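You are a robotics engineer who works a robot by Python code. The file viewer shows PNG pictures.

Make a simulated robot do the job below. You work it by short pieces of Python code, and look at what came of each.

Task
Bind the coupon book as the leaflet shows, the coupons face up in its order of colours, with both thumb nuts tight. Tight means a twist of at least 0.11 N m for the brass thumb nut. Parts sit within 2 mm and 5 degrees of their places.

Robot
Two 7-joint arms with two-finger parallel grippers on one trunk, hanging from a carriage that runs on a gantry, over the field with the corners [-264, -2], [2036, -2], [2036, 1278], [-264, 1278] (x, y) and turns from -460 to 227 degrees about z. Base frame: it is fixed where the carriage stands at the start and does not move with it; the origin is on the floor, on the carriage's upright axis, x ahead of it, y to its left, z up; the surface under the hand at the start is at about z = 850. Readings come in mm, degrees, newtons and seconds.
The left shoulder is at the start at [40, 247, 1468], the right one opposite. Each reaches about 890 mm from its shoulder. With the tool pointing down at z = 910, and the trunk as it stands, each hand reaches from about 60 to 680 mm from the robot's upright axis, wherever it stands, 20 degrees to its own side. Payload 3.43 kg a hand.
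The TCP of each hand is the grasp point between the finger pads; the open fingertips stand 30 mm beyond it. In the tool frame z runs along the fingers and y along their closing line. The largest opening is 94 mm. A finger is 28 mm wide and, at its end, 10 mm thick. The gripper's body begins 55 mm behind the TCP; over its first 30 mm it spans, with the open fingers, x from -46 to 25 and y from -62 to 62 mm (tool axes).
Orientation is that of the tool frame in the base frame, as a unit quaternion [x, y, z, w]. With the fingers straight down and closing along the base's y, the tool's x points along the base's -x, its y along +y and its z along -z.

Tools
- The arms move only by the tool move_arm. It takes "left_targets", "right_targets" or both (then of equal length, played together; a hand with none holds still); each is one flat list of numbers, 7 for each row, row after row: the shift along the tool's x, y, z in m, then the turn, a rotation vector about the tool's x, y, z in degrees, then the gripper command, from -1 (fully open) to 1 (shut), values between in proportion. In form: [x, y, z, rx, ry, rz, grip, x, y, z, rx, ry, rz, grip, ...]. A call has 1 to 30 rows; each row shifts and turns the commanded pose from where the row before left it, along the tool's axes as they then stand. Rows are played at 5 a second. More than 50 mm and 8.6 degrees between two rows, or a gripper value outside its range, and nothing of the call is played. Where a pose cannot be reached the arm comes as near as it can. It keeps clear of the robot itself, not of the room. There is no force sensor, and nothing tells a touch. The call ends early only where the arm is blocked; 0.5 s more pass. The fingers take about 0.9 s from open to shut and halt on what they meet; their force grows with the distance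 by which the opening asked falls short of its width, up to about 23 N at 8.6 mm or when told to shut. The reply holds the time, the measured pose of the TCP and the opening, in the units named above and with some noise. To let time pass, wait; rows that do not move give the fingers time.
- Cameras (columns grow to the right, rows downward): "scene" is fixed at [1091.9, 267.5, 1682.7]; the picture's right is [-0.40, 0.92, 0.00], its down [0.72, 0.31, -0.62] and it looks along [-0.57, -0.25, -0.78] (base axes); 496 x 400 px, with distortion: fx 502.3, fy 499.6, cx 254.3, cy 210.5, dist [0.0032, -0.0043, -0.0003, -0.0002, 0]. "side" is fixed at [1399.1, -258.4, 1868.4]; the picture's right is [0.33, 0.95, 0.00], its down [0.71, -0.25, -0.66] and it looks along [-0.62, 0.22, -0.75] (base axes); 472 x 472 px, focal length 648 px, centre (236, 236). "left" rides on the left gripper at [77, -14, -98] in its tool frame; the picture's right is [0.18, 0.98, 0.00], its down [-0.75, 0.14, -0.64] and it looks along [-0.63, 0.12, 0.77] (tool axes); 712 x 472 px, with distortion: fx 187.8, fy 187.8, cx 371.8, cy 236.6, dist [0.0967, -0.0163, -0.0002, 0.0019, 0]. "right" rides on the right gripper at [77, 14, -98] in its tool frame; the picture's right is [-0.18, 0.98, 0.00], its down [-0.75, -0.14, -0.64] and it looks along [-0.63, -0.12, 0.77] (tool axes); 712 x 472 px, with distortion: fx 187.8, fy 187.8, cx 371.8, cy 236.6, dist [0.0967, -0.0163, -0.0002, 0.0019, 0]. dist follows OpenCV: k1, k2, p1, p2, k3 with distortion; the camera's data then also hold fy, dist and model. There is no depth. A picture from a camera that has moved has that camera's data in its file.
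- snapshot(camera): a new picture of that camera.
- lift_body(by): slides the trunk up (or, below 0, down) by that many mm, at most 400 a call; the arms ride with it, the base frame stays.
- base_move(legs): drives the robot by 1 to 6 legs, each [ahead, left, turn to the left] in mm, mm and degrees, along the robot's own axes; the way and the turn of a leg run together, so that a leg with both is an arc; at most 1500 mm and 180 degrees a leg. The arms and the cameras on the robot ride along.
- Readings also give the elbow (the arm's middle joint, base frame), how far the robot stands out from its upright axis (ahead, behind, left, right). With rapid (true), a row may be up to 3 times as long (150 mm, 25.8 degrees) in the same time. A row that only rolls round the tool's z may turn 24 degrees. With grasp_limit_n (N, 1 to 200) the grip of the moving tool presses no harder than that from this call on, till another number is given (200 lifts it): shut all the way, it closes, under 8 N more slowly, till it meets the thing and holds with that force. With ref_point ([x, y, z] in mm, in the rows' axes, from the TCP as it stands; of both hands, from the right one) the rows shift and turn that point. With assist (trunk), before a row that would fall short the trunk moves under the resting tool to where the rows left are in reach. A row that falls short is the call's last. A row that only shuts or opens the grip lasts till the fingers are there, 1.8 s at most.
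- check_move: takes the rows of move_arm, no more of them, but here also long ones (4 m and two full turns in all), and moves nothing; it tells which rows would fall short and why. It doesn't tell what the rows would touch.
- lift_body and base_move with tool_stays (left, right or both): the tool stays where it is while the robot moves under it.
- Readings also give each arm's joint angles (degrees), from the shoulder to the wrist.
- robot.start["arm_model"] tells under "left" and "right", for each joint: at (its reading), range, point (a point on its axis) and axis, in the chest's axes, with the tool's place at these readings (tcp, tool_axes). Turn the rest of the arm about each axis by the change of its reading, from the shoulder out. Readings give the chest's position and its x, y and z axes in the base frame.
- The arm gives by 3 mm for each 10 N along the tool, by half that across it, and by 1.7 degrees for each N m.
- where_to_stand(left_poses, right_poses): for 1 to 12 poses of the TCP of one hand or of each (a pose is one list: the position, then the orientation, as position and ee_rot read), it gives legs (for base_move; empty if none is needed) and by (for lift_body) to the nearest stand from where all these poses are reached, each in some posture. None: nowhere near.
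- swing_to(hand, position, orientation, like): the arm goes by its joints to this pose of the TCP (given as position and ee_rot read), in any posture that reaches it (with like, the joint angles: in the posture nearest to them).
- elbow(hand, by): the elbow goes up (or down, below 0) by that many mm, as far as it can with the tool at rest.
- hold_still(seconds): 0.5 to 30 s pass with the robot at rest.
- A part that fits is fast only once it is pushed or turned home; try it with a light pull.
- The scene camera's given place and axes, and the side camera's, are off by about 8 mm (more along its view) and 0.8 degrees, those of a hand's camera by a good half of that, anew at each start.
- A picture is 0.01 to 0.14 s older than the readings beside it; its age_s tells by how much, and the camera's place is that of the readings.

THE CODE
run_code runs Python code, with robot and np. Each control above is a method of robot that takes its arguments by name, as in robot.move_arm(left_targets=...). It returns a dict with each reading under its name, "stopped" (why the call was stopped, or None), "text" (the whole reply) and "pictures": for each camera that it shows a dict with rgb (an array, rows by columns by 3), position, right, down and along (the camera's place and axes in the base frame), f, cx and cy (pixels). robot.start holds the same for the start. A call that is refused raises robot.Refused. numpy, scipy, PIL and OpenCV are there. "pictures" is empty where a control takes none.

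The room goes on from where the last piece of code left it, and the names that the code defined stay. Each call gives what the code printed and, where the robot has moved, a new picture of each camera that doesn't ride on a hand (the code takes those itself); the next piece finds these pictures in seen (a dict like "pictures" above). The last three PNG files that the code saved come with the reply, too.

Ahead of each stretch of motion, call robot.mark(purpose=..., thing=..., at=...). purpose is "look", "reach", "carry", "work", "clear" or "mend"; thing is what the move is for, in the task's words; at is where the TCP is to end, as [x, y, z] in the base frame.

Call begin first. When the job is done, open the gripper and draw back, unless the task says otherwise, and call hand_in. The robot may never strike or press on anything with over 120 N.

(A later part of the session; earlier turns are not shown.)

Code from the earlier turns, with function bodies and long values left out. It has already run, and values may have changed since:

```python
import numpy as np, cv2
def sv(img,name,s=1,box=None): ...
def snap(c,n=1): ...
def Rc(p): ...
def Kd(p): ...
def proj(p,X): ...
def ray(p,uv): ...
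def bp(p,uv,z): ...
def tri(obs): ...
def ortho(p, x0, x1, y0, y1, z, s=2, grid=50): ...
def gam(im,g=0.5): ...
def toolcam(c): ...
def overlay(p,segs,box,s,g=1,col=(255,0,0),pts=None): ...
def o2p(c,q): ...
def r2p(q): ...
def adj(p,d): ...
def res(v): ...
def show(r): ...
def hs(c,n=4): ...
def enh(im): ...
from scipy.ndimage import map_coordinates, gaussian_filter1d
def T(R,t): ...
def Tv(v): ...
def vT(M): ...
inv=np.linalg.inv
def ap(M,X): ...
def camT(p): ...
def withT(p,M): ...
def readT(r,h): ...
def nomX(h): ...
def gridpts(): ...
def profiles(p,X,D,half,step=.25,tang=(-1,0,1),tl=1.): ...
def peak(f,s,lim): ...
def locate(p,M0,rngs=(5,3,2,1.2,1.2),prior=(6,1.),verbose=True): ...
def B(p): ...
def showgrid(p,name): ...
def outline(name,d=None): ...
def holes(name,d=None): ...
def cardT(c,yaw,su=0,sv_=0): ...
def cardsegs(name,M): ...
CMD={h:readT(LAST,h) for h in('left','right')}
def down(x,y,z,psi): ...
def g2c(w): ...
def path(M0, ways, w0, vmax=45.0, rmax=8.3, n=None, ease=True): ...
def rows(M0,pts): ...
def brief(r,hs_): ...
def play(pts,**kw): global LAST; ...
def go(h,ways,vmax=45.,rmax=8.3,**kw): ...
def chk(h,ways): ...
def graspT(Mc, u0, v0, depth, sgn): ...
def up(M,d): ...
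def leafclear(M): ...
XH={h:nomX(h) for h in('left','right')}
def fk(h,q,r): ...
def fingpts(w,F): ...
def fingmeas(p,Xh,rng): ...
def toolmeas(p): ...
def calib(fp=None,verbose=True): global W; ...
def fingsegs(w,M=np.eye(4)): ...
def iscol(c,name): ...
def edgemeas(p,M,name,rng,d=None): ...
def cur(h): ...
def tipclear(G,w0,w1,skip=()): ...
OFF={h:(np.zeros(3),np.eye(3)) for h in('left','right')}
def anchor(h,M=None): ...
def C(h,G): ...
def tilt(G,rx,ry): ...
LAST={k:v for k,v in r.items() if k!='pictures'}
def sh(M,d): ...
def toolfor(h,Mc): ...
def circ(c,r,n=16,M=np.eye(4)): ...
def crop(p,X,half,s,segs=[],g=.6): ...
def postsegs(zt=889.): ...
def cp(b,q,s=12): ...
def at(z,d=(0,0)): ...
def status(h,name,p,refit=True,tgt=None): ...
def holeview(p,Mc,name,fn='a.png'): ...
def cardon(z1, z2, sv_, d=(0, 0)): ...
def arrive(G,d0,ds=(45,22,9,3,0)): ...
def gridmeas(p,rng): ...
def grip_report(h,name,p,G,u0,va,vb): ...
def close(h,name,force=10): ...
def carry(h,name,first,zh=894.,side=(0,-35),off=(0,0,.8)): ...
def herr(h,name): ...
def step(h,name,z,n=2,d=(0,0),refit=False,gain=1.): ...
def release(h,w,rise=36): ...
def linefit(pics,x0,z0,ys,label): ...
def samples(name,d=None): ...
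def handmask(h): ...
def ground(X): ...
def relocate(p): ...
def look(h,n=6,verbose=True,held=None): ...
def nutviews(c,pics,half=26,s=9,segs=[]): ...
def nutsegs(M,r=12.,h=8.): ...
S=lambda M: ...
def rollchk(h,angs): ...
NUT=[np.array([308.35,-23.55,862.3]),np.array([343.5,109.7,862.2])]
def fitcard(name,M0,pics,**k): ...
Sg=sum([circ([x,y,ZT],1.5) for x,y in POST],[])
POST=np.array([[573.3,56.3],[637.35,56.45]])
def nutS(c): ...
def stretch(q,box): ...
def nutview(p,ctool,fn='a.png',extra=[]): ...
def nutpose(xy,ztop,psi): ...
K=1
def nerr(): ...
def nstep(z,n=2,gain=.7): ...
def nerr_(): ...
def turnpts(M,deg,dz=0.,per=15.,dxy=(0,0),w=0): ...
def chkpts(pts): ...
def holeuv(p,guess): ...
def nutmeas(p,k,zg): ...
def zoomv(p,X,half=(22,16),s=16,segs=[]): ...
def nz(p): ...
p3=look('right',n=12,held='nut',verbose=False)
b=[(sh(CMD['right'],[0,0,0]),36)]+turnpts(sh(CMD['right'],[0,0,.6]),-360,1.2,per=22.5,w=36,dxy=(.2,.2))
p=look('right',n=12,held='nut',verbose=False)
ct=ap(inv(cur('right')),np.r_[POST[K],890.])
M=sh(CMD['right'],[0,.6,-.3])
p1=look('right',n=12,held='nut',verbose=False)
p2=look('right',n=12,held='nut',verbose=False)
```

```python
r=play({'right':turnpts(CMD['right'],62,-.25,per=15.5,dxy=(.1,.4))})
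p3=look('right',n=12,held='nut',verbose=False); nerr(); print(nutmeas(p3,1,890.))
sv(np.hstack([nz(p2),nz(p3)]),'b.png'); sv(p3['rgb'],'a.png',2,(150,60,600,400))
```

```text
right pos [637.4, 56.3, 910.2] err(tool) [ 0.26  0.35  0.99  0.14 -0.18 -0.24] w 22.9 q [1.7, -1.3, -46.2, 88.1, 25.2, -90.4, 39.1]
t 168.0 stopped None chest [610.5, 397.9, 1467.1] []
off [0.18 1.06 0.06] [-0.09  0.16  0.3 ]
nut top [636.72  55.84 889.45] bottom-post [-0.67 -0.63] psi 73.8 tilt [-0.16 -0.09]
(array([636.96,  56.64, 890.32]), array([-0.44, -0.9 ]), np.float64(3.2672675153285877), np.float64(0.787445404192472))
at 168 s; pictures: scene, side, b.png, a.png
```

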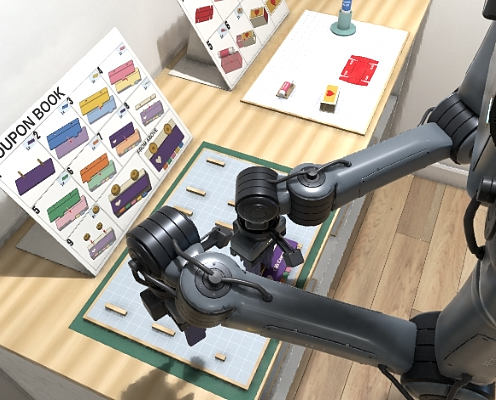

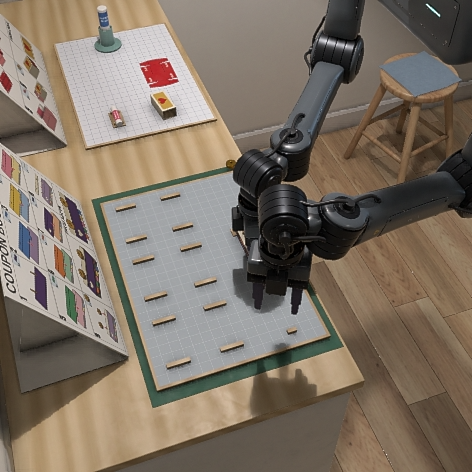

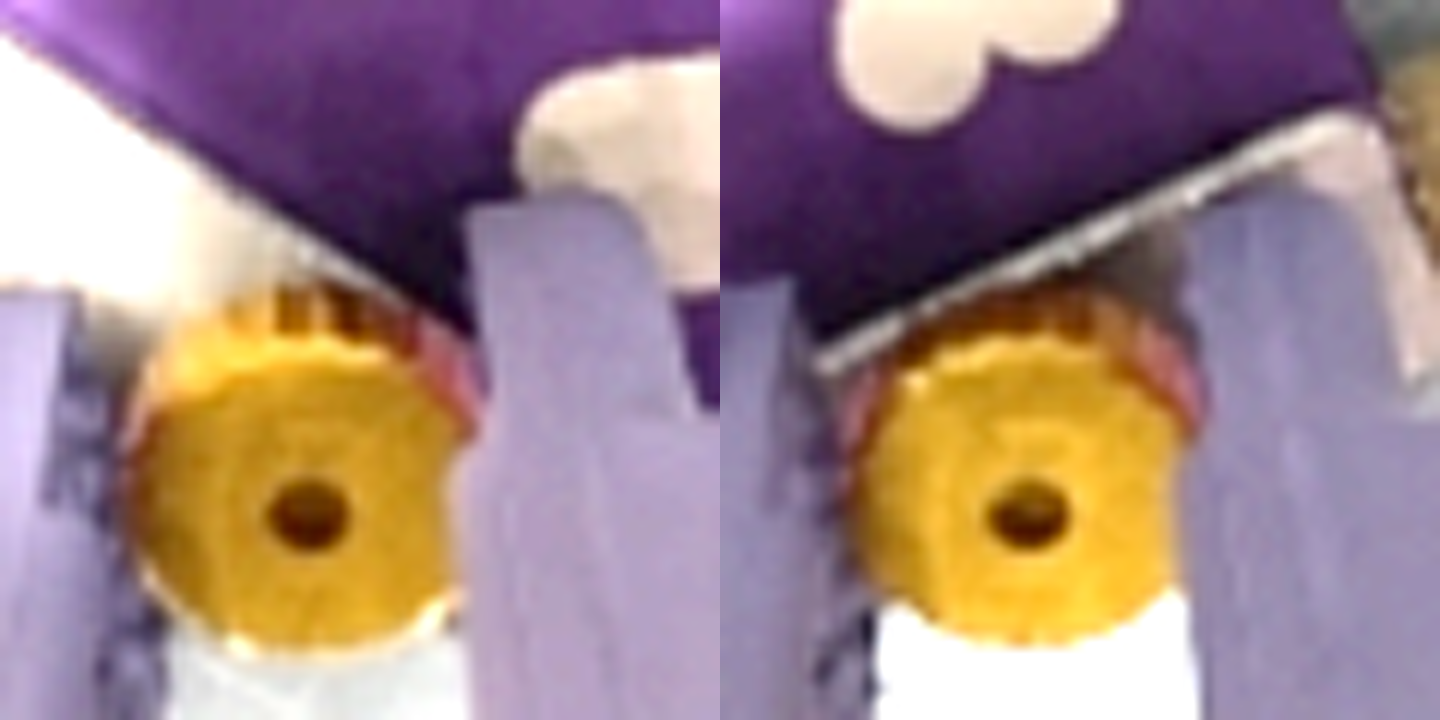

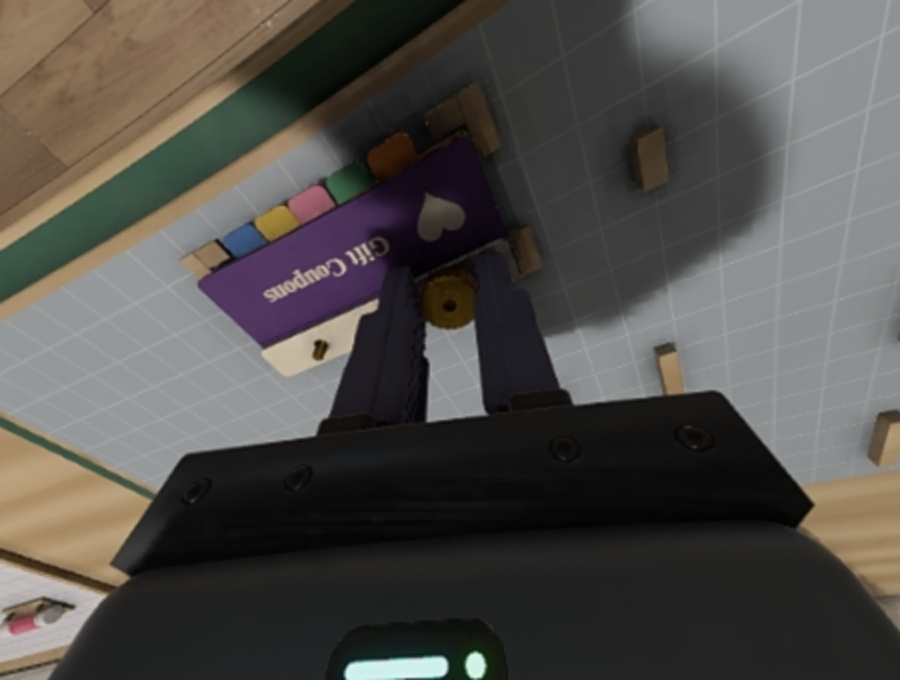

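```python
r=play({'right':turnpts(CMD['right'],100,-.4,per=16.7,dxy=(.3,.3))})
p4=look('right',n=12,held='nut',verbose=False); nerr(); print(nutmeas(p4,1,889.5))
sv(np.hstack([nz(p3),nz(p4)]),'b.png'); sv(p4['rgb'],'a.png',2,(150,60,600,400))
```

```text
right pos [638.5, 54.8, 909.3] err(tool) [ 0.18 -0.44  1.49  0.03  0.11 -0.15] w 22.9 q [4.4, -8.5, -48.9, 79.9, 69.0, -87.6, 98.4]
t 169.7 stopped None chest [610.5, 397.8, 1467.0] []
off [ 0.    1.56 -0.03] [-0.08 -0.05  0.23]
nut top [636.91  56.64 888.96] bottom-post [-0.43  0.17] psi -26.27 tilt [ 0.05 -0.08]
(array([637.24,  56.3 , 890.03]), array([-0.81,  0.58]), np.float64(3.5736501840211), np.float64(0.7189250242322904))
at 170 s; pictures: scene, side, b.png, a.png
```

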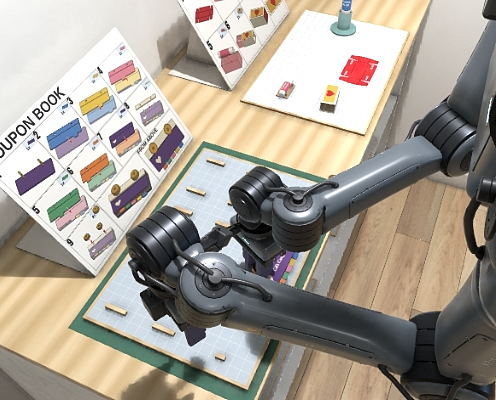

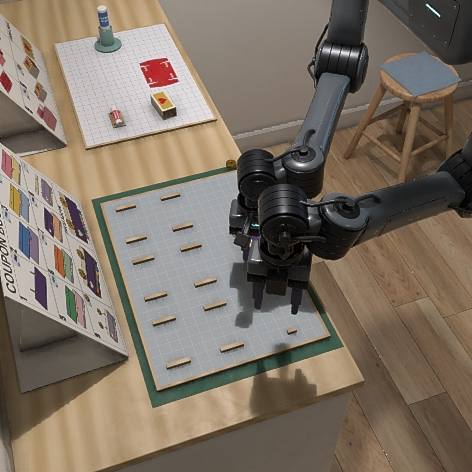

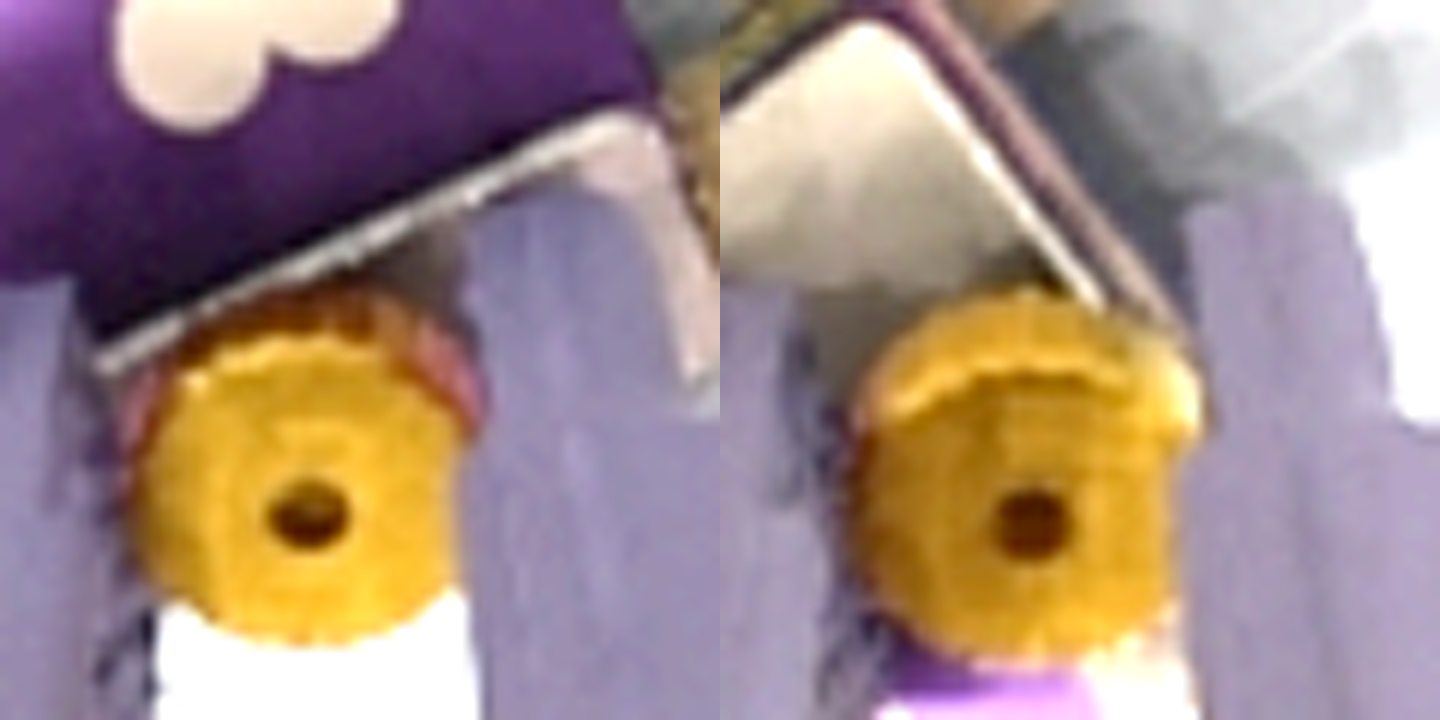

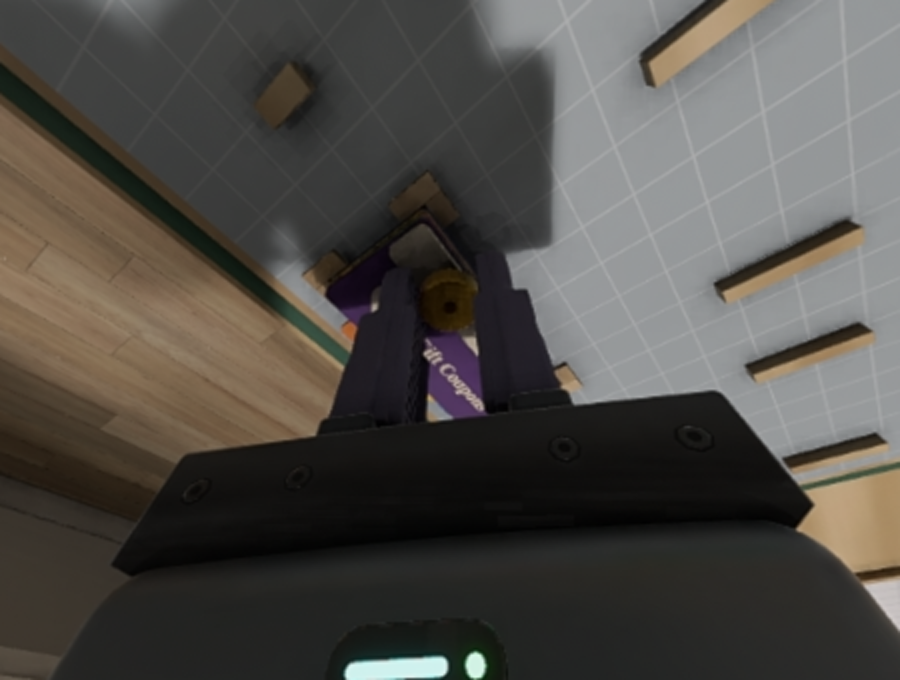

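```python
def knurl(p,zt=21.3,span=50):
    q=withT(p,XH['right']); g=p['rgb'].astype(float)[...,:2].mean(2)
    uv,_,_=holeuv(p,proj(q,[-1.4,0,zt])); c=bp(q,uv,zt)
    th=np.radians(np.arange(-span,span+.1,.5)); out=[]
    for rr,dz in ((10.8,0),(11.4,.5),(11.8,1.2),(11.8,3),(11.8,5)):
        X=c+np.c_[rr*np.cos(th),rr*np.sin(th),np.full(len(th),dz)]; u=proj(q,X)
        I=map_coordinates(g,[u[:,1],u[:,0]],order=3); out.append(np.log(I)-gaussian_filter1d(np.log(I),10,mode='nearest'))
    return th,np.array(out),c
def kph(p,N,**k):
    th,o,c=knurl(p,**k); z=(o*np.hanning(len(th))*np.exp(-1j*N*th)).sum(1)/len(th)*4; return z
for q in (p1,p2,p3,p4):
    Ns=np.arange(16,48); A=np.array([np.linalg.norm(kph(q,N)) for N in Ns]); print(Ns[np.argsort(-A)[:5]],A.max().round(3),knurl(q)[2])
r=play({'right':turnpts(CMD['right'],6,0)})
p5=look('right',n=12,held='nut',verbose=False); nerr(); print(nutmeas(p5,1,889.5))
for N in (30,):
  for q in (p1,p2,p3,p4,p5): z=kph(q,N); print(np.abs(z).round(3),np.degrees(np.angle(z)).round(0))
sv(np.hstack([nz(p4),nz(p5)]),'b.png')
```

```text
[22 21 23 20 19] 0.224 [-0.82 -0.01 21.3 ]
[22 21 23 20 24] 0.243 [-0.79 -0.03 21.3 ]
[23 22 24 21 25] 0.163 [-0.78 -0.03 21.3 ]
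[24 23 25 22 26] 0.092 [-1.32  0.1  21.3 ]
right pos [638.3, 54.7, 909.2] err(tool) [ 0.01 -0.41  1.59  0.17  0.19 -0.34] w 22.6 q [4.3, -8.5, -48.6, 79.9, 68.8, -87.5, 104.4]
t 170.3 stopped None chest [610.6, 398.0, 1467.3] []
off [-0.2   1.54 -0.11] [-0.01 -0.12  0.28]
nut top [636.73  56.64 888.89] bottom-post [-0.59  0.19] psi -32.22 tilt [ 0.12 -0.01]
(array([637.11,  56.18, 890.03]), array([-0.74,  0.67]), np.float64(3.5425958221144773), np.float64(0.717751891585589))
[0.01 0.01 0.02 0.02 0.02] [ 60.  11. -58.   3. -28.]
[0.01 0.01 0.02 0.02 0.02] [-65. -21. -71.   2. -56.]
[0.01 0.03 0.02 0.04 0.02] [ 141.   49.   56. -146.  -69.]
[0.02 0.01 0.01 0.01 0.01] [ -2.  65. 150. 170. 106.]
[0.04 0.01 0.01 0.01 0.01] [ 169. -168.  -87.  -86.  -76.]
at 170 s; pictures: scene, side, b.png
```

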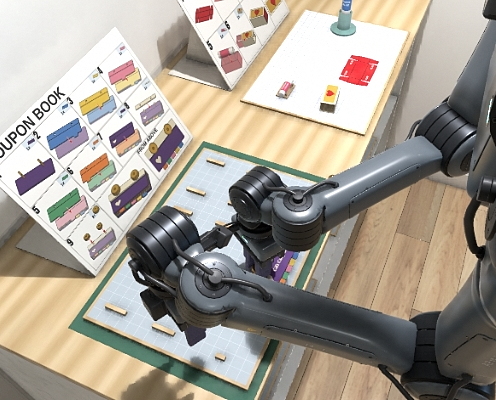

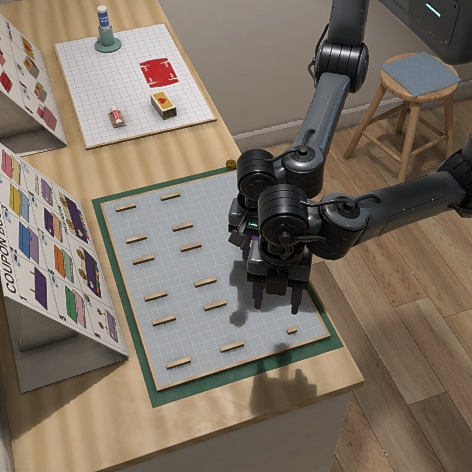

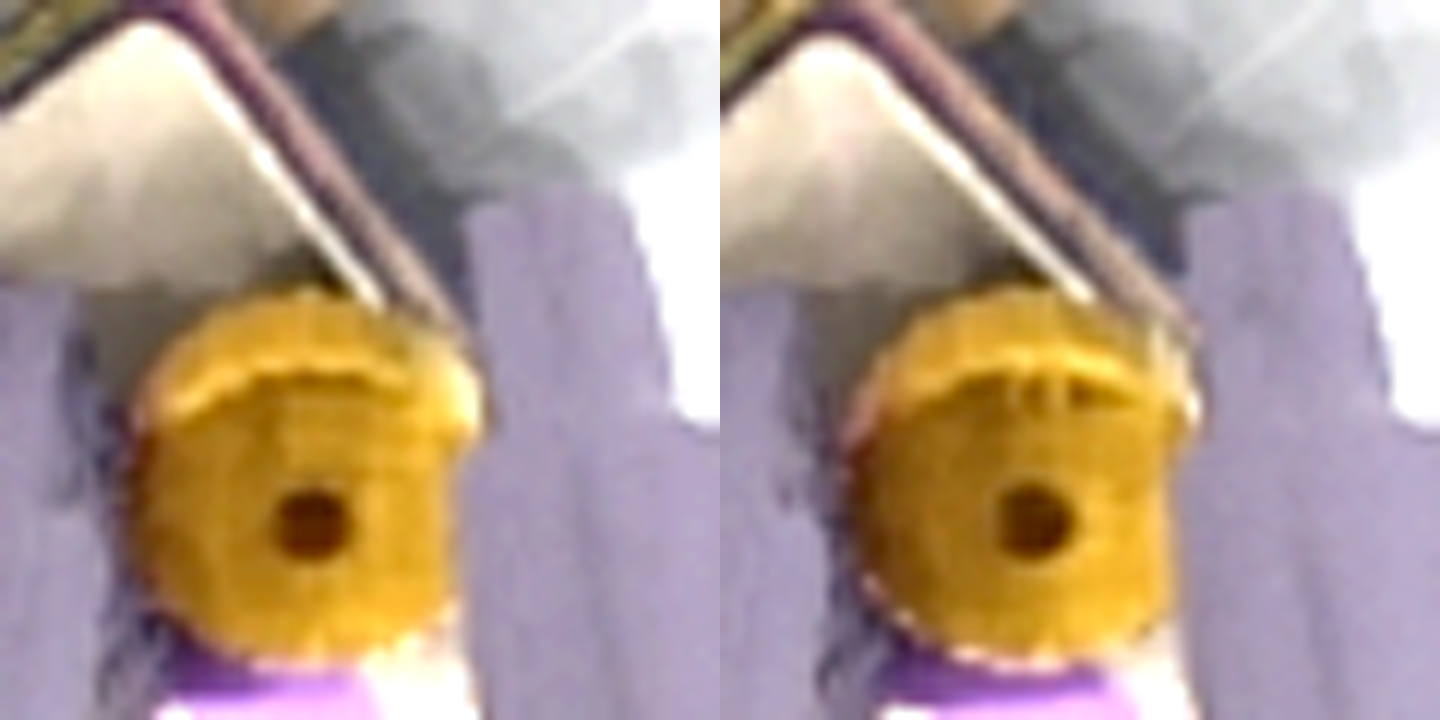

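```python
for q in (p1,p2,p3,p4,p5): z=kph(q,24); print(np.abs(z).round(3),(np.degrees(np.angle(z))/24).round(1))
def unw(p):
    q=withT(p,XH['right']); g=p['rgb'].astype(float)[...,:2].mean(2); c=knurl(p)[2]
    th=np.radians(np.arange(-60,60.1,.5)); rowsI=[]
    prof=[(11.8,d) for d in np.arange(9,1,-.25)]+[(11.8-t,1-t) for t in np.arange(0,1,.17)]+[(r,0) for r in np.arange(10.8,8,-.25)]
    for rr,dz in prof:
        u=proj(q,c+np.c_[rr*np.cos(th),rr*np.sin(th),np.full(len(th),dz)]); I=np.log(map_coordinates(g,[u[:,1],u[:,0]],order=3)); rowsI.append(I-gaussian_filter1d(I,14,mode='nearest'))
    A=np.array(rowsI); A=np.clip(128+A/A.std()*50,0,255).astype(np.uint8); A=np.dstack([A]*3); A[:3,::30]=[255,0,0]; return A
sv(np.vstack([unw(q) for q in (p1,p2,p3,p4,p5)]),'a.png',4)
```

```text
[0.02 0.   0.07 0.12 0.15] [ 7.1 -0.4 -0.2  1.8  2.4]
[0.02 0.01 0.07 0.13 0.17] [ 7.   0.6 -0.1  1.6  2.1]
[0.02 0.02 0.11 0.09 0.05] [-6.7 -3.3 -0.8 -0.1 -2.4]
[0.08 0.03 0.02 0.01 0.01] [-1.   1.1  4.9 -6.7  7.4]
[0.03 0.03 0.03 0.01 0.01] [ 7.   7.5 -4.9 -3.  -2.4]
at 170 s; pictures: a.png
```

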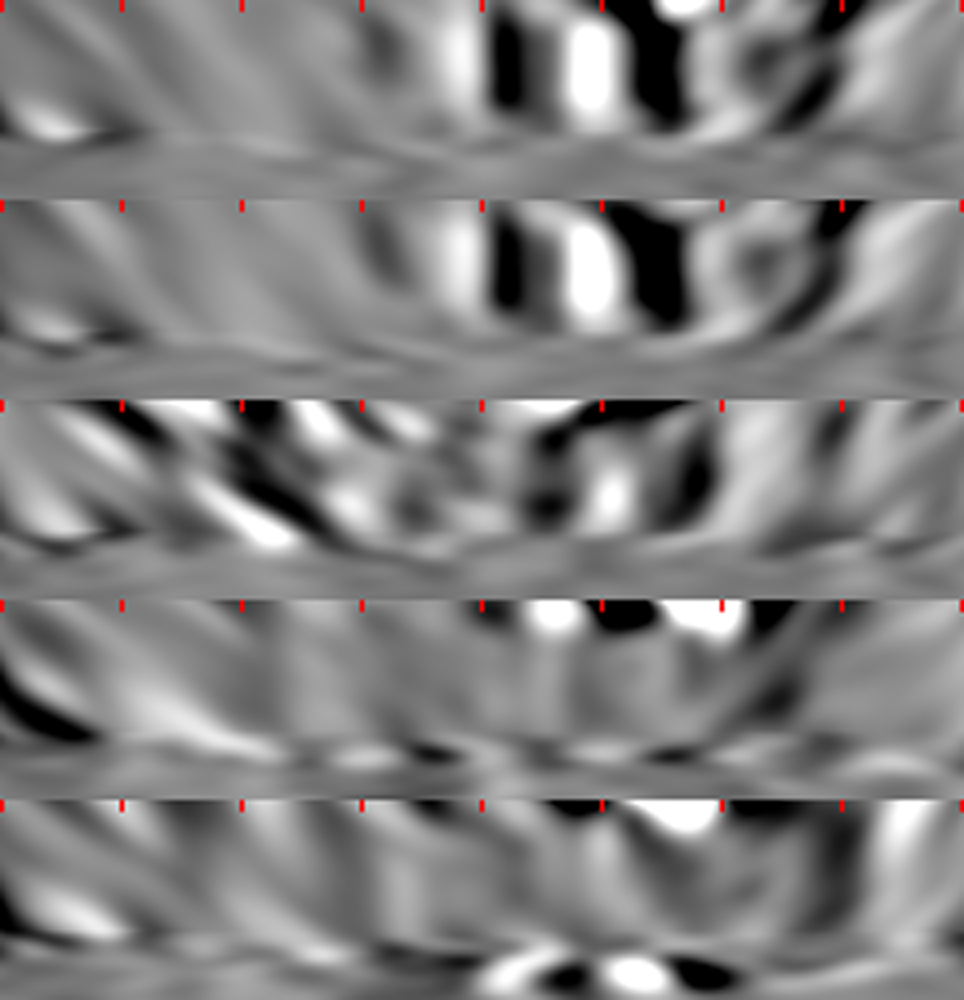

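```python
r=play({'right':turnpts(CMD['right'],30,0,per=10)},grasp_limit_n=23)
p6=look('right',n=12,held='nut',verbose=False); nerr(); print(nutmeas(p6,1,890.))
for q in (p5,p6): z=kph(q,24); print(np.abs(z).round(3),(np.degrees(np.angle(z))/24).round(1))
sv(np.hstack([nz(p5),nz(p6)]),'b.png'); sv(p6['rgb'],'a.png',2,(150,60,600,400))
print(NUT)
```

```text
right pos [638.1, 54.2, 909.9] err(tool) [-0.03 -0.65  0.89  0.04 -0.16 -0.49] w 21.6 q [4.4, -8.5, -48.6, 79.7, 67.9, -87.6, 135.1]
t 171.2 stopped None chest [610.4, 397.8, 1467.4] []
off [ 0.39  0.91 -0.68] [0.03 0.06 0.49]
nut top [637.25  56.03 888.31] bottom-post [-0.11 -0.41] psi -62.01 tilt [-0.06  0.03]
(array([636.68,  56.22, 887.54]), array([-0.32,  0.95]), np.float64(1.8051633461788952), np.float64(0.7430370060432894))
[0.03 0.03 0.03 0.01 0.01] [ 7.   7.5 -4.9 -3.  -2.4]
[0.02 0.05 0.03 0.02 0.11] [-4.1 -2.8 -1.6  0.7  4. ]
[array([308.35, -23.55, 862.3 ]), array([343.5, 109.7, 862.2])]
at 171 s; pictures: scene, side, b.png, a.png
```

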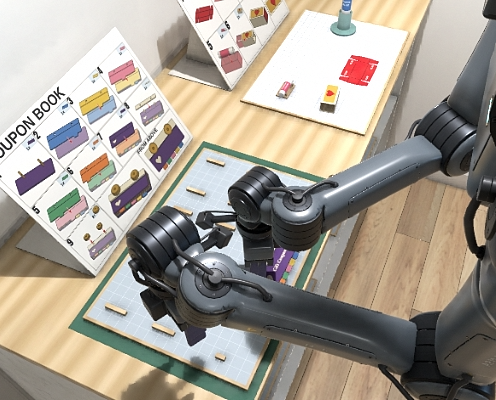

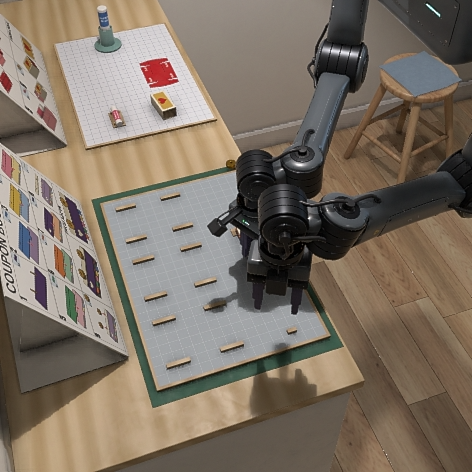

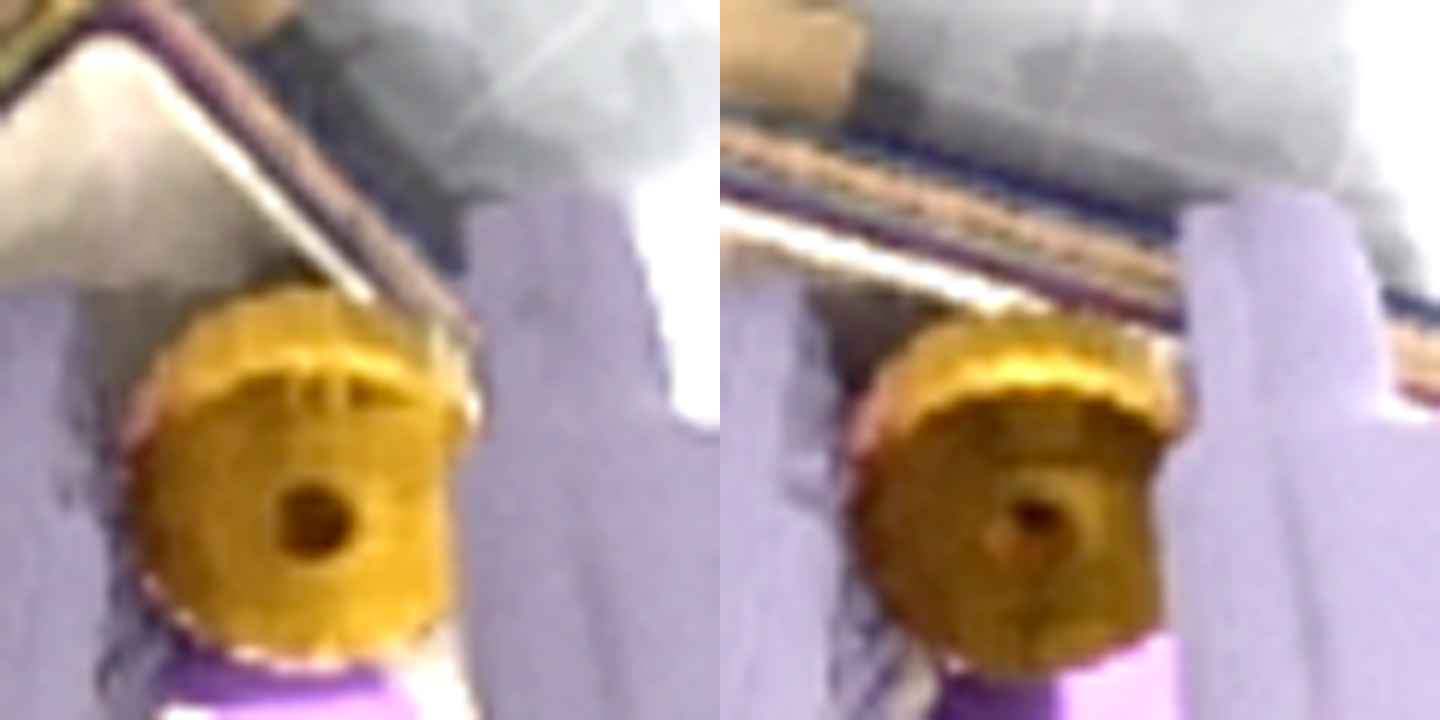

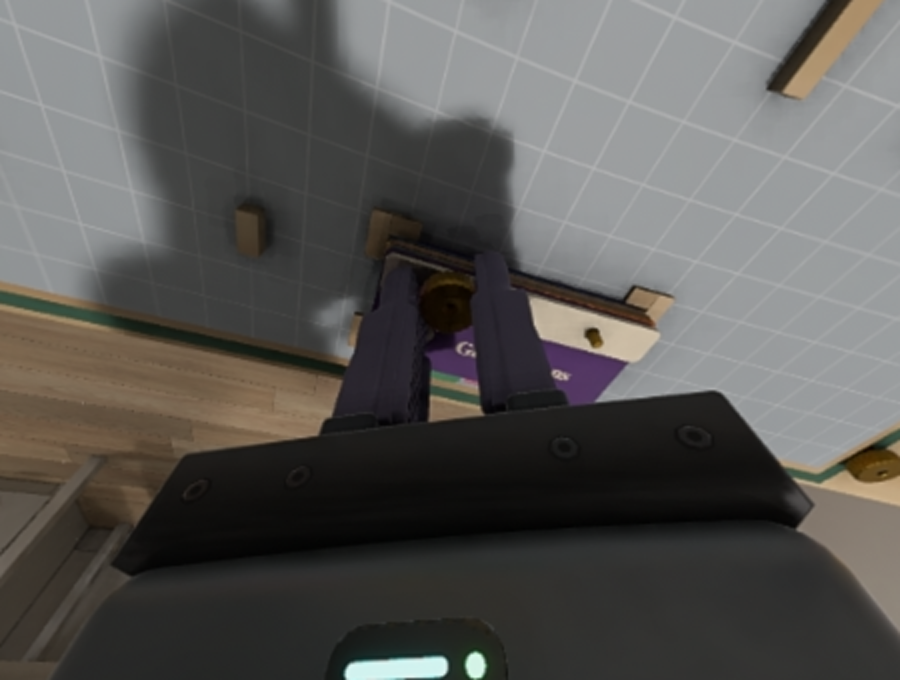

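```python
robot.mark(purpose='clear',thing='brass thumb nut',at=[637.3,56.4,945])
q0=LAST['right_joint angles']; y0=np.degrees(np.arctan2(*cur('right')[1::-1,0]))
r=play({'right':[(CMD['right'],38)]})
p7=look('right',n=12,held='nut',verbose=False); y1=np.degrees(np.arctan2(*cur('right')[1::-1,0])); print('spring back',y0-y1,'=> Nm',(y0-y1)/1.7); print(nutmeas(p7,1,890.))
ct=ap(inv(cur('right')),np.r_[POST[K],890.]); print(ct); nutview(p7,ct,'b.png')
```

```text
right pos [637.5, 55.2, 908.9] err(tool) [-1.2  -0.58  1.89  0.14 -0.22  0.17] w 37.3 q [4.3, -8.7, -48.2, 79.4, 67.9, -87.3, 135.3]
t 171.9 stopped None chest [610.5, 397.9, 1467.3] []
off [ 0.28  0.91 -1.9 ] [ 0.08  0.1  -0.1 ]
spring back 0.5961295863613216 => Nm 0.35066446256548334
(array([637.03,  56.35, 889.81]), array([-0.31,  0.95]), np.float64(3.556968876130345), np.float64(0.43313841772174766))
[-1.66 -0.37 18.89]
at 172 s; pictures: scene, side, b.png
```

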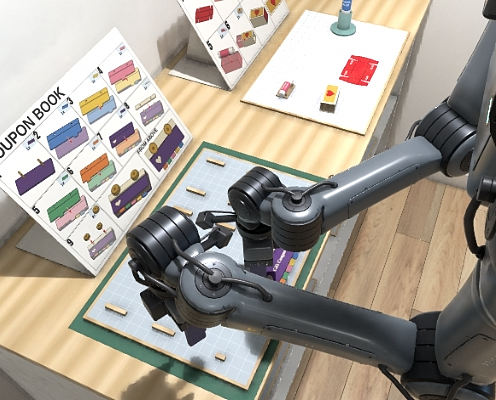

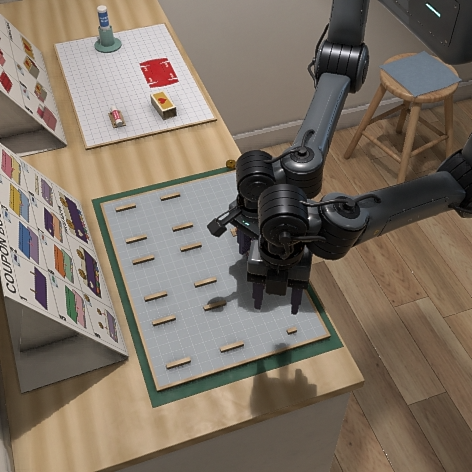

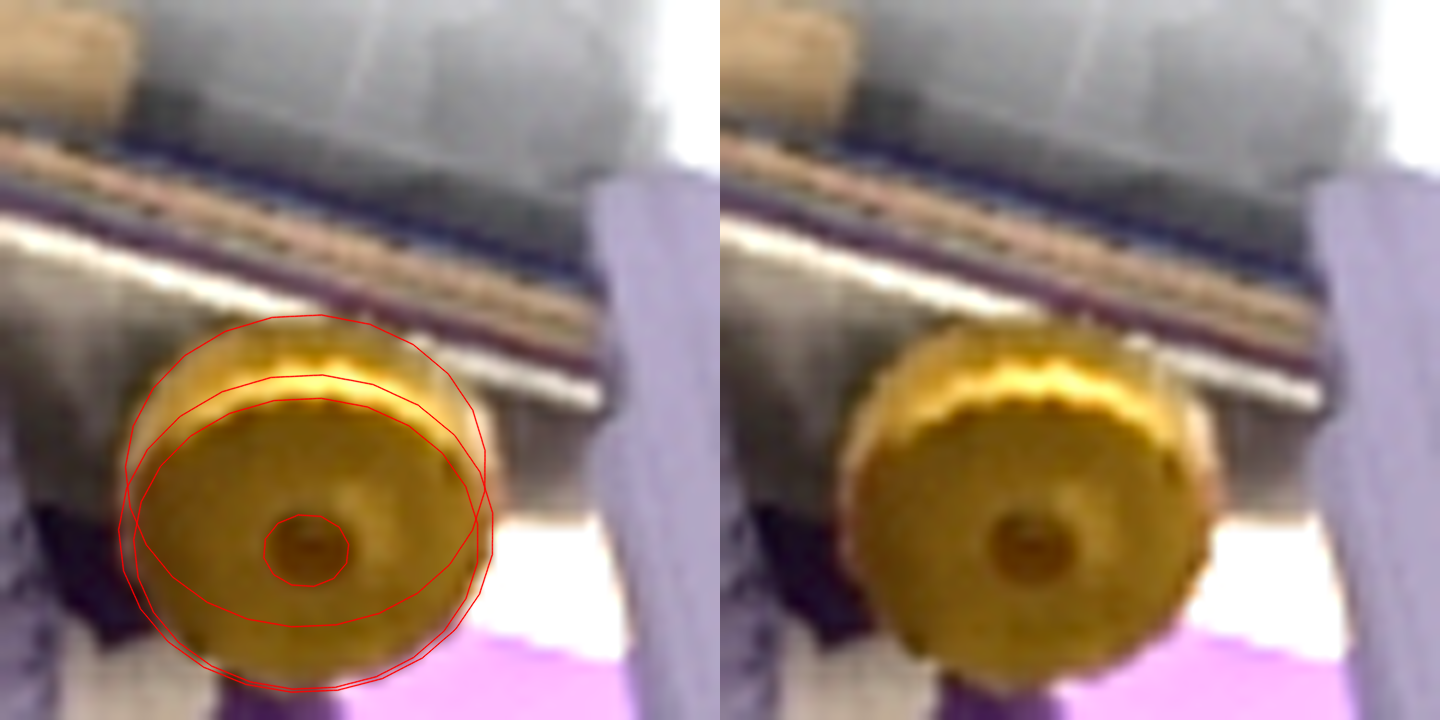

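```python
OFF['right']=(np.array([.5,1.,0.]),np.eye(3))
N2=NUT[1]; G=down(N2[0],N2[1],N2[2]+21.5,180)
M=CMD['right']; psi0=np.degrees(np.arctan2(M[1,0],M[0,0])); print(psi0)
a=[(sh(M,[0,0,8]),38),(sh(M,[0,0,28]),38)]
H=C('right',up(G,26)); x0=a[-1][0][:3,3]; n=30
pts=[]
for i in range(1,n+1):
    s=i/n; e=s*s*(3-2*s)*.5+.5*s
    xy=x0[:2]*(1-e)+H[:2,3]*e
    z=np.interp(s,[0,.12,.6,1],[x0[2],950,945,H[2,3]])
    pts.append((down(xy[0],xy[1],z,psi0+(180-psi0)*s),38))
t=chkpts(a+pts[:28]); print(t)
robot.mark(purpose='clear',thing='brass thumb nut',at=a[-1][0][:3,3].tolist())
play({'right':a})
robot.mark(purpose='reach',thing='brass thumb nut',at=G[:3,3].tolist())
play({'right':pts})
p=look('right',verbose=True)
sv(p['rgb'],'a.png',2,(150,60,600,400))
uv=proj(B(p),N2); box=(int(uv[0])-30,int(uv[1])-30,int(uv[0])+30,int(uv[1])+30)
sv(overlay(stretch(B(p),box),nutS(N2),box,12,.8),'b.png')
```

```text
-62.49999999999994
every row is in reach
right pos [640.0, 53.6, 939.1] err(tool) [ 1.38 -2.06 -0.31 -0.06 -0.1   0.17] w 37.3 q [9.4, -2.8, -57.0, 84.9, 68.8, -96.8, 142.5]
t 172.8 stopped None chest [610.6, 398.0, 1467.0] []
right pos [342.5, 109.3, 908.9] err(tool) [ 0.5   0.6   0.8   0.23  0.11 -0.23] w 37.3 q [-22.8, -4.7, 15.6, 111.1, -38.0, -87.2, -66.6]
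t 179.2 stopped None chest [610.6, 397.9, 1467.1] []
n 188 med px 0.08 shift [-1.14 -0.89  0.22] [ 0.    0.16 -0.26] sd [0.24 0.28 0.3  0.08 0.07 0.03]
off [-0.59  0.44  0.21] [-0.04  0.01  0.31]
at 179 s; pictures: scene, side, a.png, b.png
```

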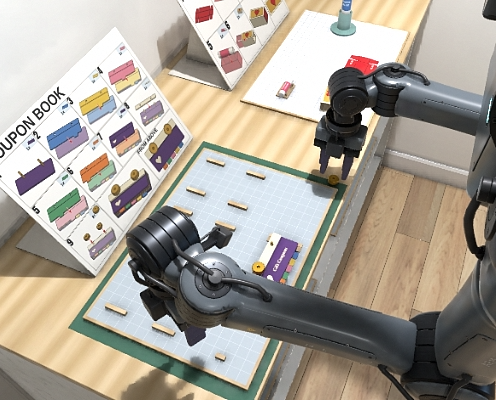

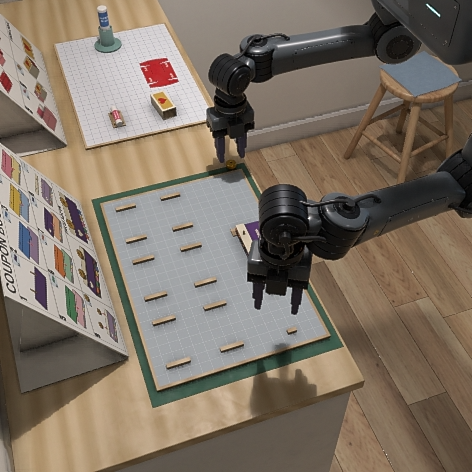

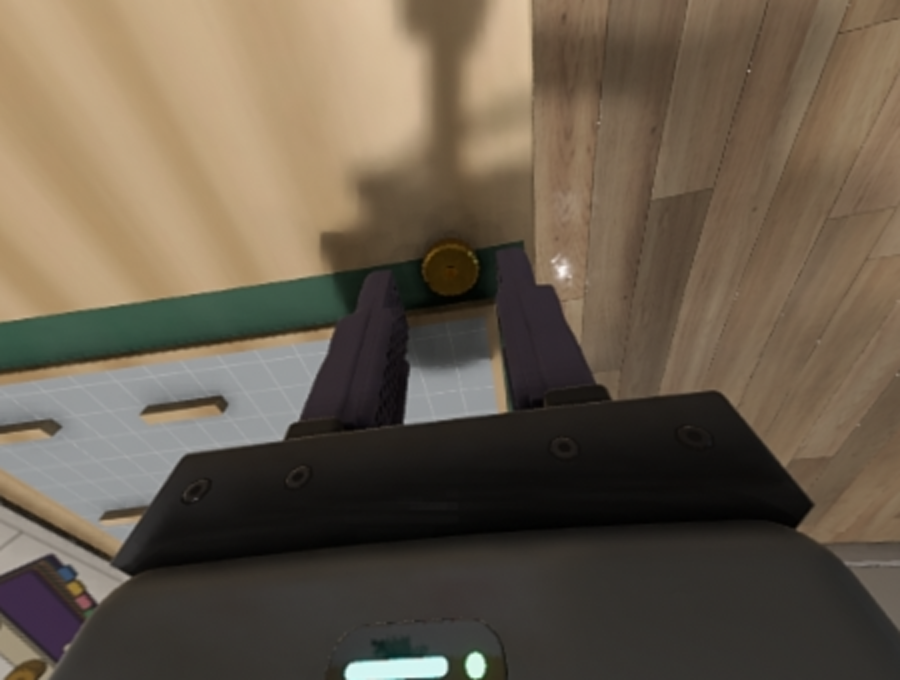

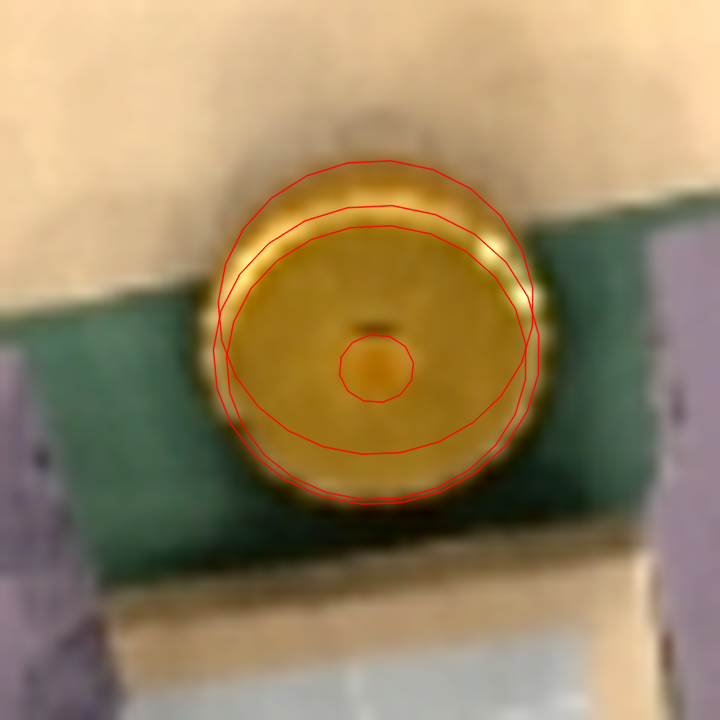

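```python
G=down(N2[0]-.2,N2[1],N2[2]+21.7,180)
robot.mark(purpose='reach',thing='brass thumb nut',at=G[:3,3].tolist())
play({'right':[(C('right',up(G,d)),w) for d,w in ((13,36),(5,36),(1.2,36),(0,36))]})
p=look('right',verbose=False); print(cur('right')[:3,3]); ct=ap(inv(cur('right')),N2); print(ct)
nutview(p,ct,'b.png')
```

```text
right pos [342.7, 109.7, 882.7] err(tool) [ 1.19  0.43  0.99  0.04  0.24 -0.08] w 35.7 q [-22.8, 0.0, 11.5, 106.4, -35.5, -82.6, -63.3]
t 180.5 stopped None chest [610.5, 397.9, 1467.1] []
off [-0.96  0.3   0.11] [0.03 0.21 0.14]
[342.93 109.56 883.79]
[-0.65  0.11 21.59]
at 181 s; pictures: scene, side, b.png
```

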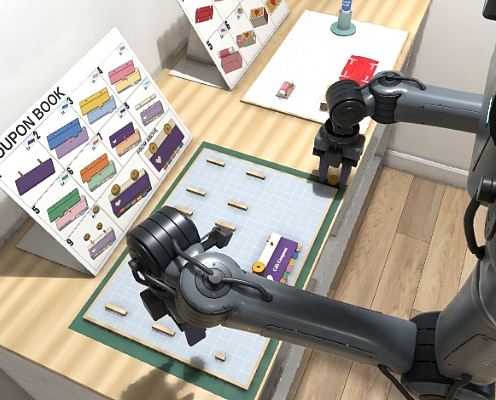

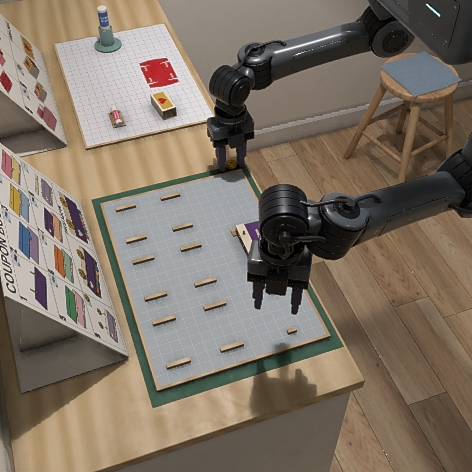

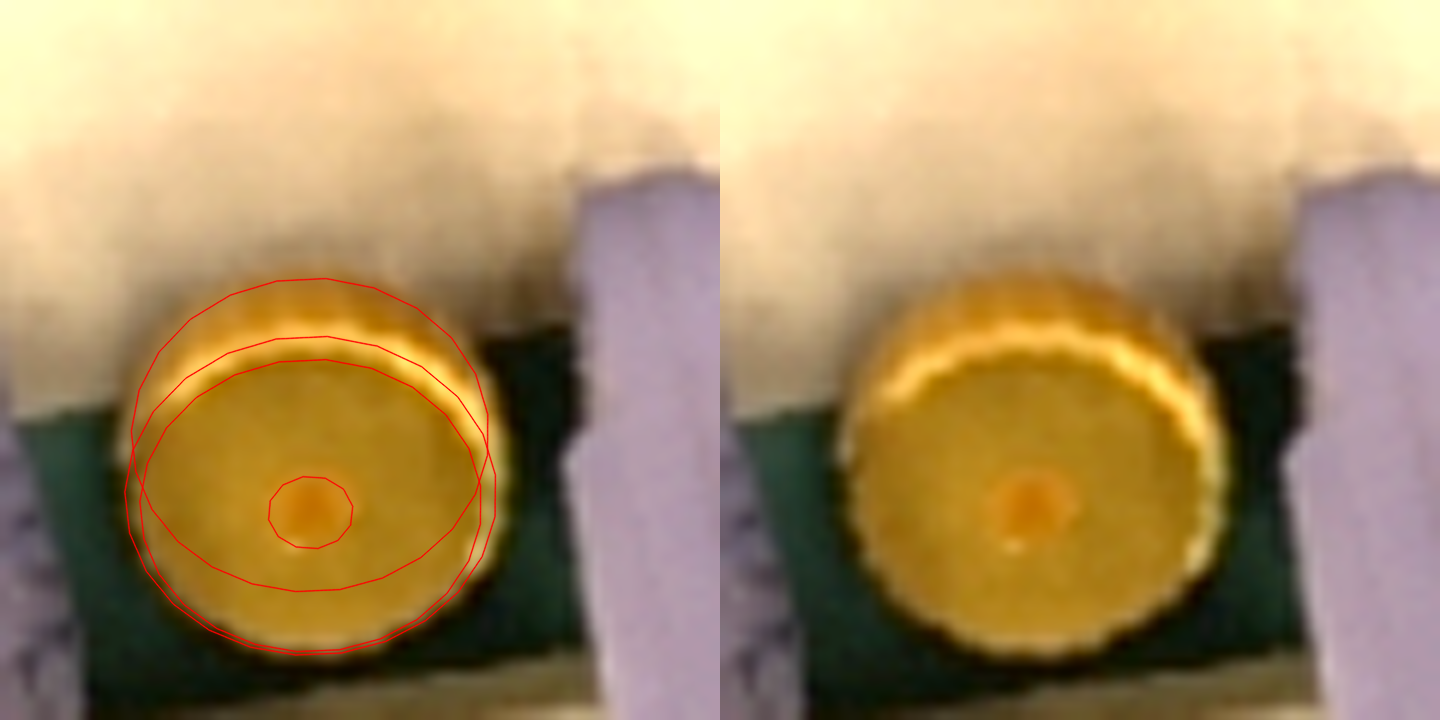

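```python
play({'right':[(CMD['right'],0)]},grasp_limit_n=12)
pg=look('right',held='nut',verbose=False)
CT=np.array([-.45,0,21.6]); K=0
nutview(pg,CT,'b.png')
sv(np.hstack([zoomv(q,np.r_[POST[0],882],segs=Sg,s=14) for q in (p3,p7)]),'a.png')
print(LAST['right_grip_width'])
```

```text
right pos [343.0, 109.6, 882.6] err(tool) [ 0.89  0.33  1.09  0.04  0.24 -0.08] w 23.2 q [-22.8, 0.0, 11.5, 106.4, -35.5, -82.6, -63.3]
t 181.5 stopped None chest [610.5, 397.9, 1467.1] []
off [-0.61  0.12 -0.09] [-0.    0.19  0.15]
23.2
at 182 s; pictures: scene, side, b.png, a.png
```

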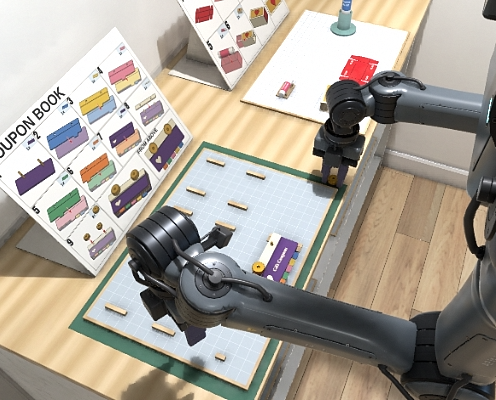

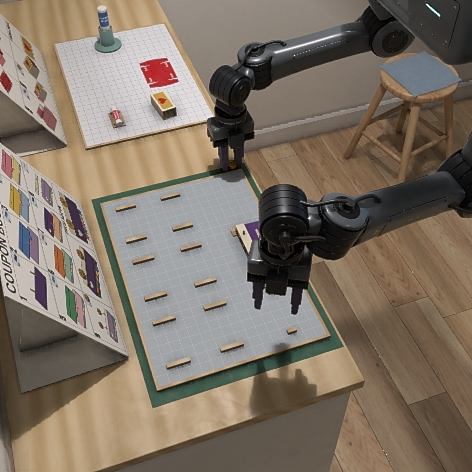

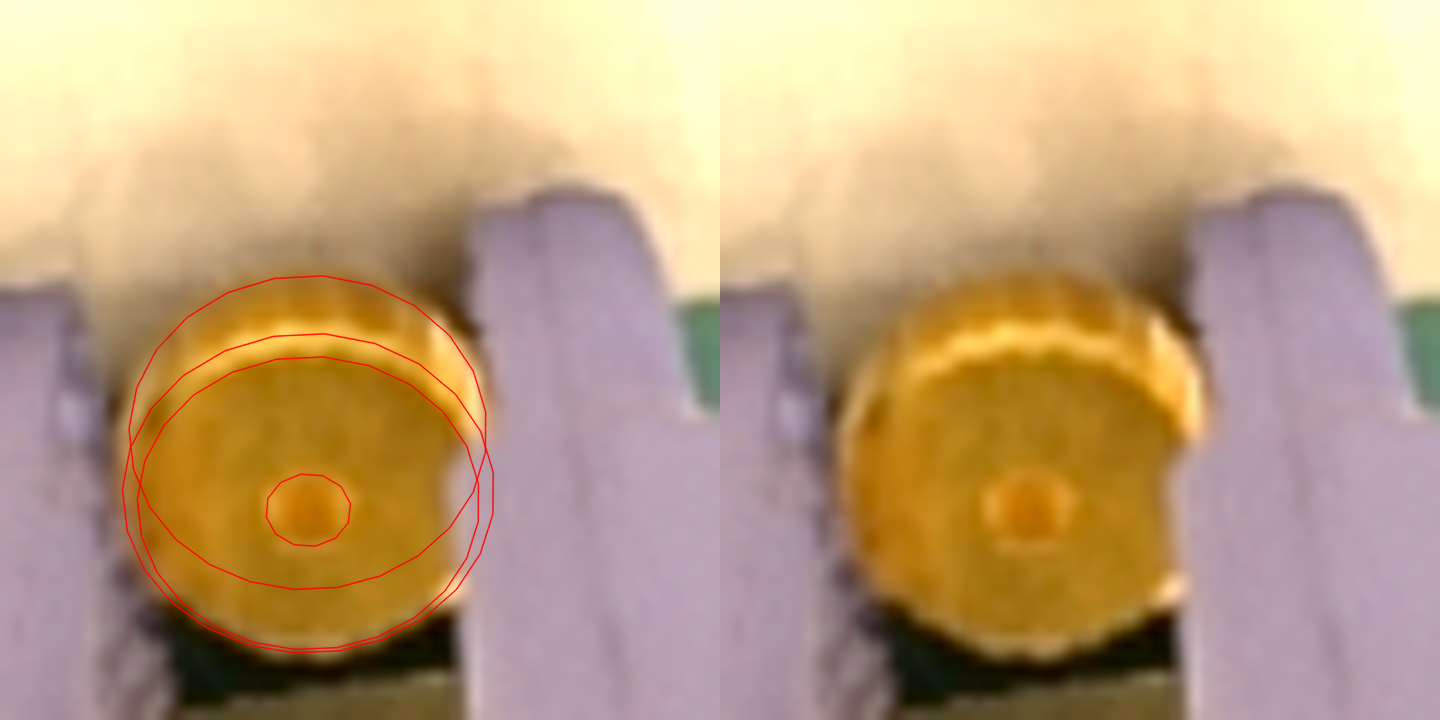

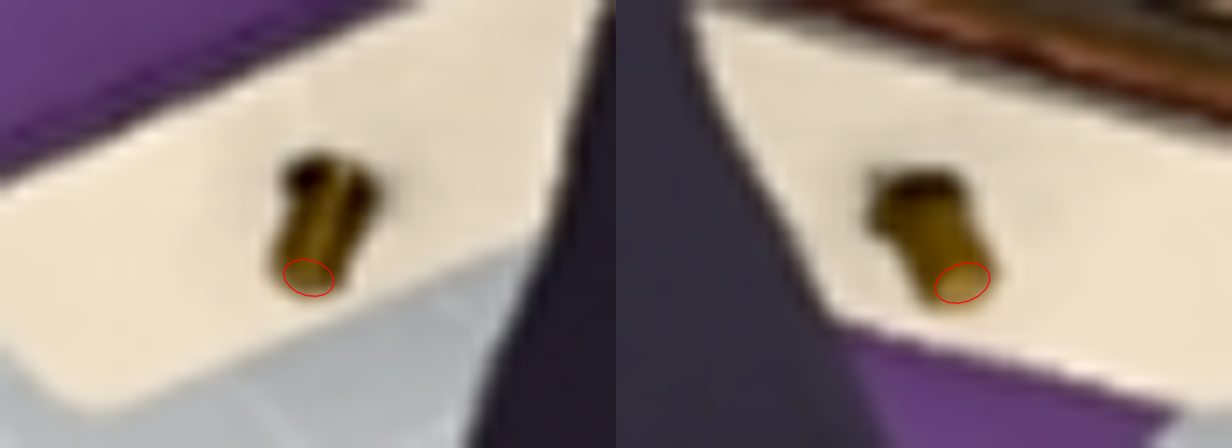

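```python
CT=np.array([-.35,0,21.6])
OFF['right']=(np.array([.6,.8,0.]),np.eye(3))
PS=340
H=C('right',nutpose(POST[0],912,PS)); M=CMD['right']; x0=M[:3,3]; psi0=np.degrees(np.arctan2(M[1,0],M[0,0]))%360
pts=[(sh(M,[0,0,6]),0),(sh(M,[0,0,20]),0)]; n=20
for i in range(1,n+1):
    s=i/n; e=s*s*(3-2*s)*.7+.3*s
    xy=x0[:2]*(1-e)+H[:2,3]*e; z=np.interp(s,[0,.15,.4,.8,1],[x0[2]+20,930,945,945,H[2,3]])
    pts.append((down(xy[0],xy[1],z,psi0+(PS-psi0)*s),0))
t=chkpts(pts); print(t)
if t.startswith('every'):
    robot.mark(purpose='carry',thing='brass thumb nut',at=nutpose(POST[0],893,PS)[:3,3].tolist())
    play({'right':pts})
    p=look('right',held='nut',verbose=False); nerr()
    sv(p['rgb'],'a.png',2,(150,60,600,400))
    Ti=inv(cur('right')); nutview(p,CT,'b.png',extra=[(ap(Ti,a),ap(Ti,b)) for a,b in Sg])
```

```text
every row is in reach
right pos [574.2, 57.7, 932.5] err(tool) [ 0.31 -2.58  1.1  -0.36 -0.05 -0.08] w 23.2 q [-1.5, -6.9, -14.3, 92.0, -74.8, -97.6, -159.5]
t 186.4 stopped None chest [613.1, 397.6, 1468.7] []
off [ 0.15  2.63 -0.5 ] [-0.3   0.13  0.11]
nut top [572.8   58.01 911.5 ] bottom-post [-0.53  1.65] psi -19.89 tilt [-0.13 -0.3 ]
at 186 s; pictures: scene, side, a.png, b.png
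```

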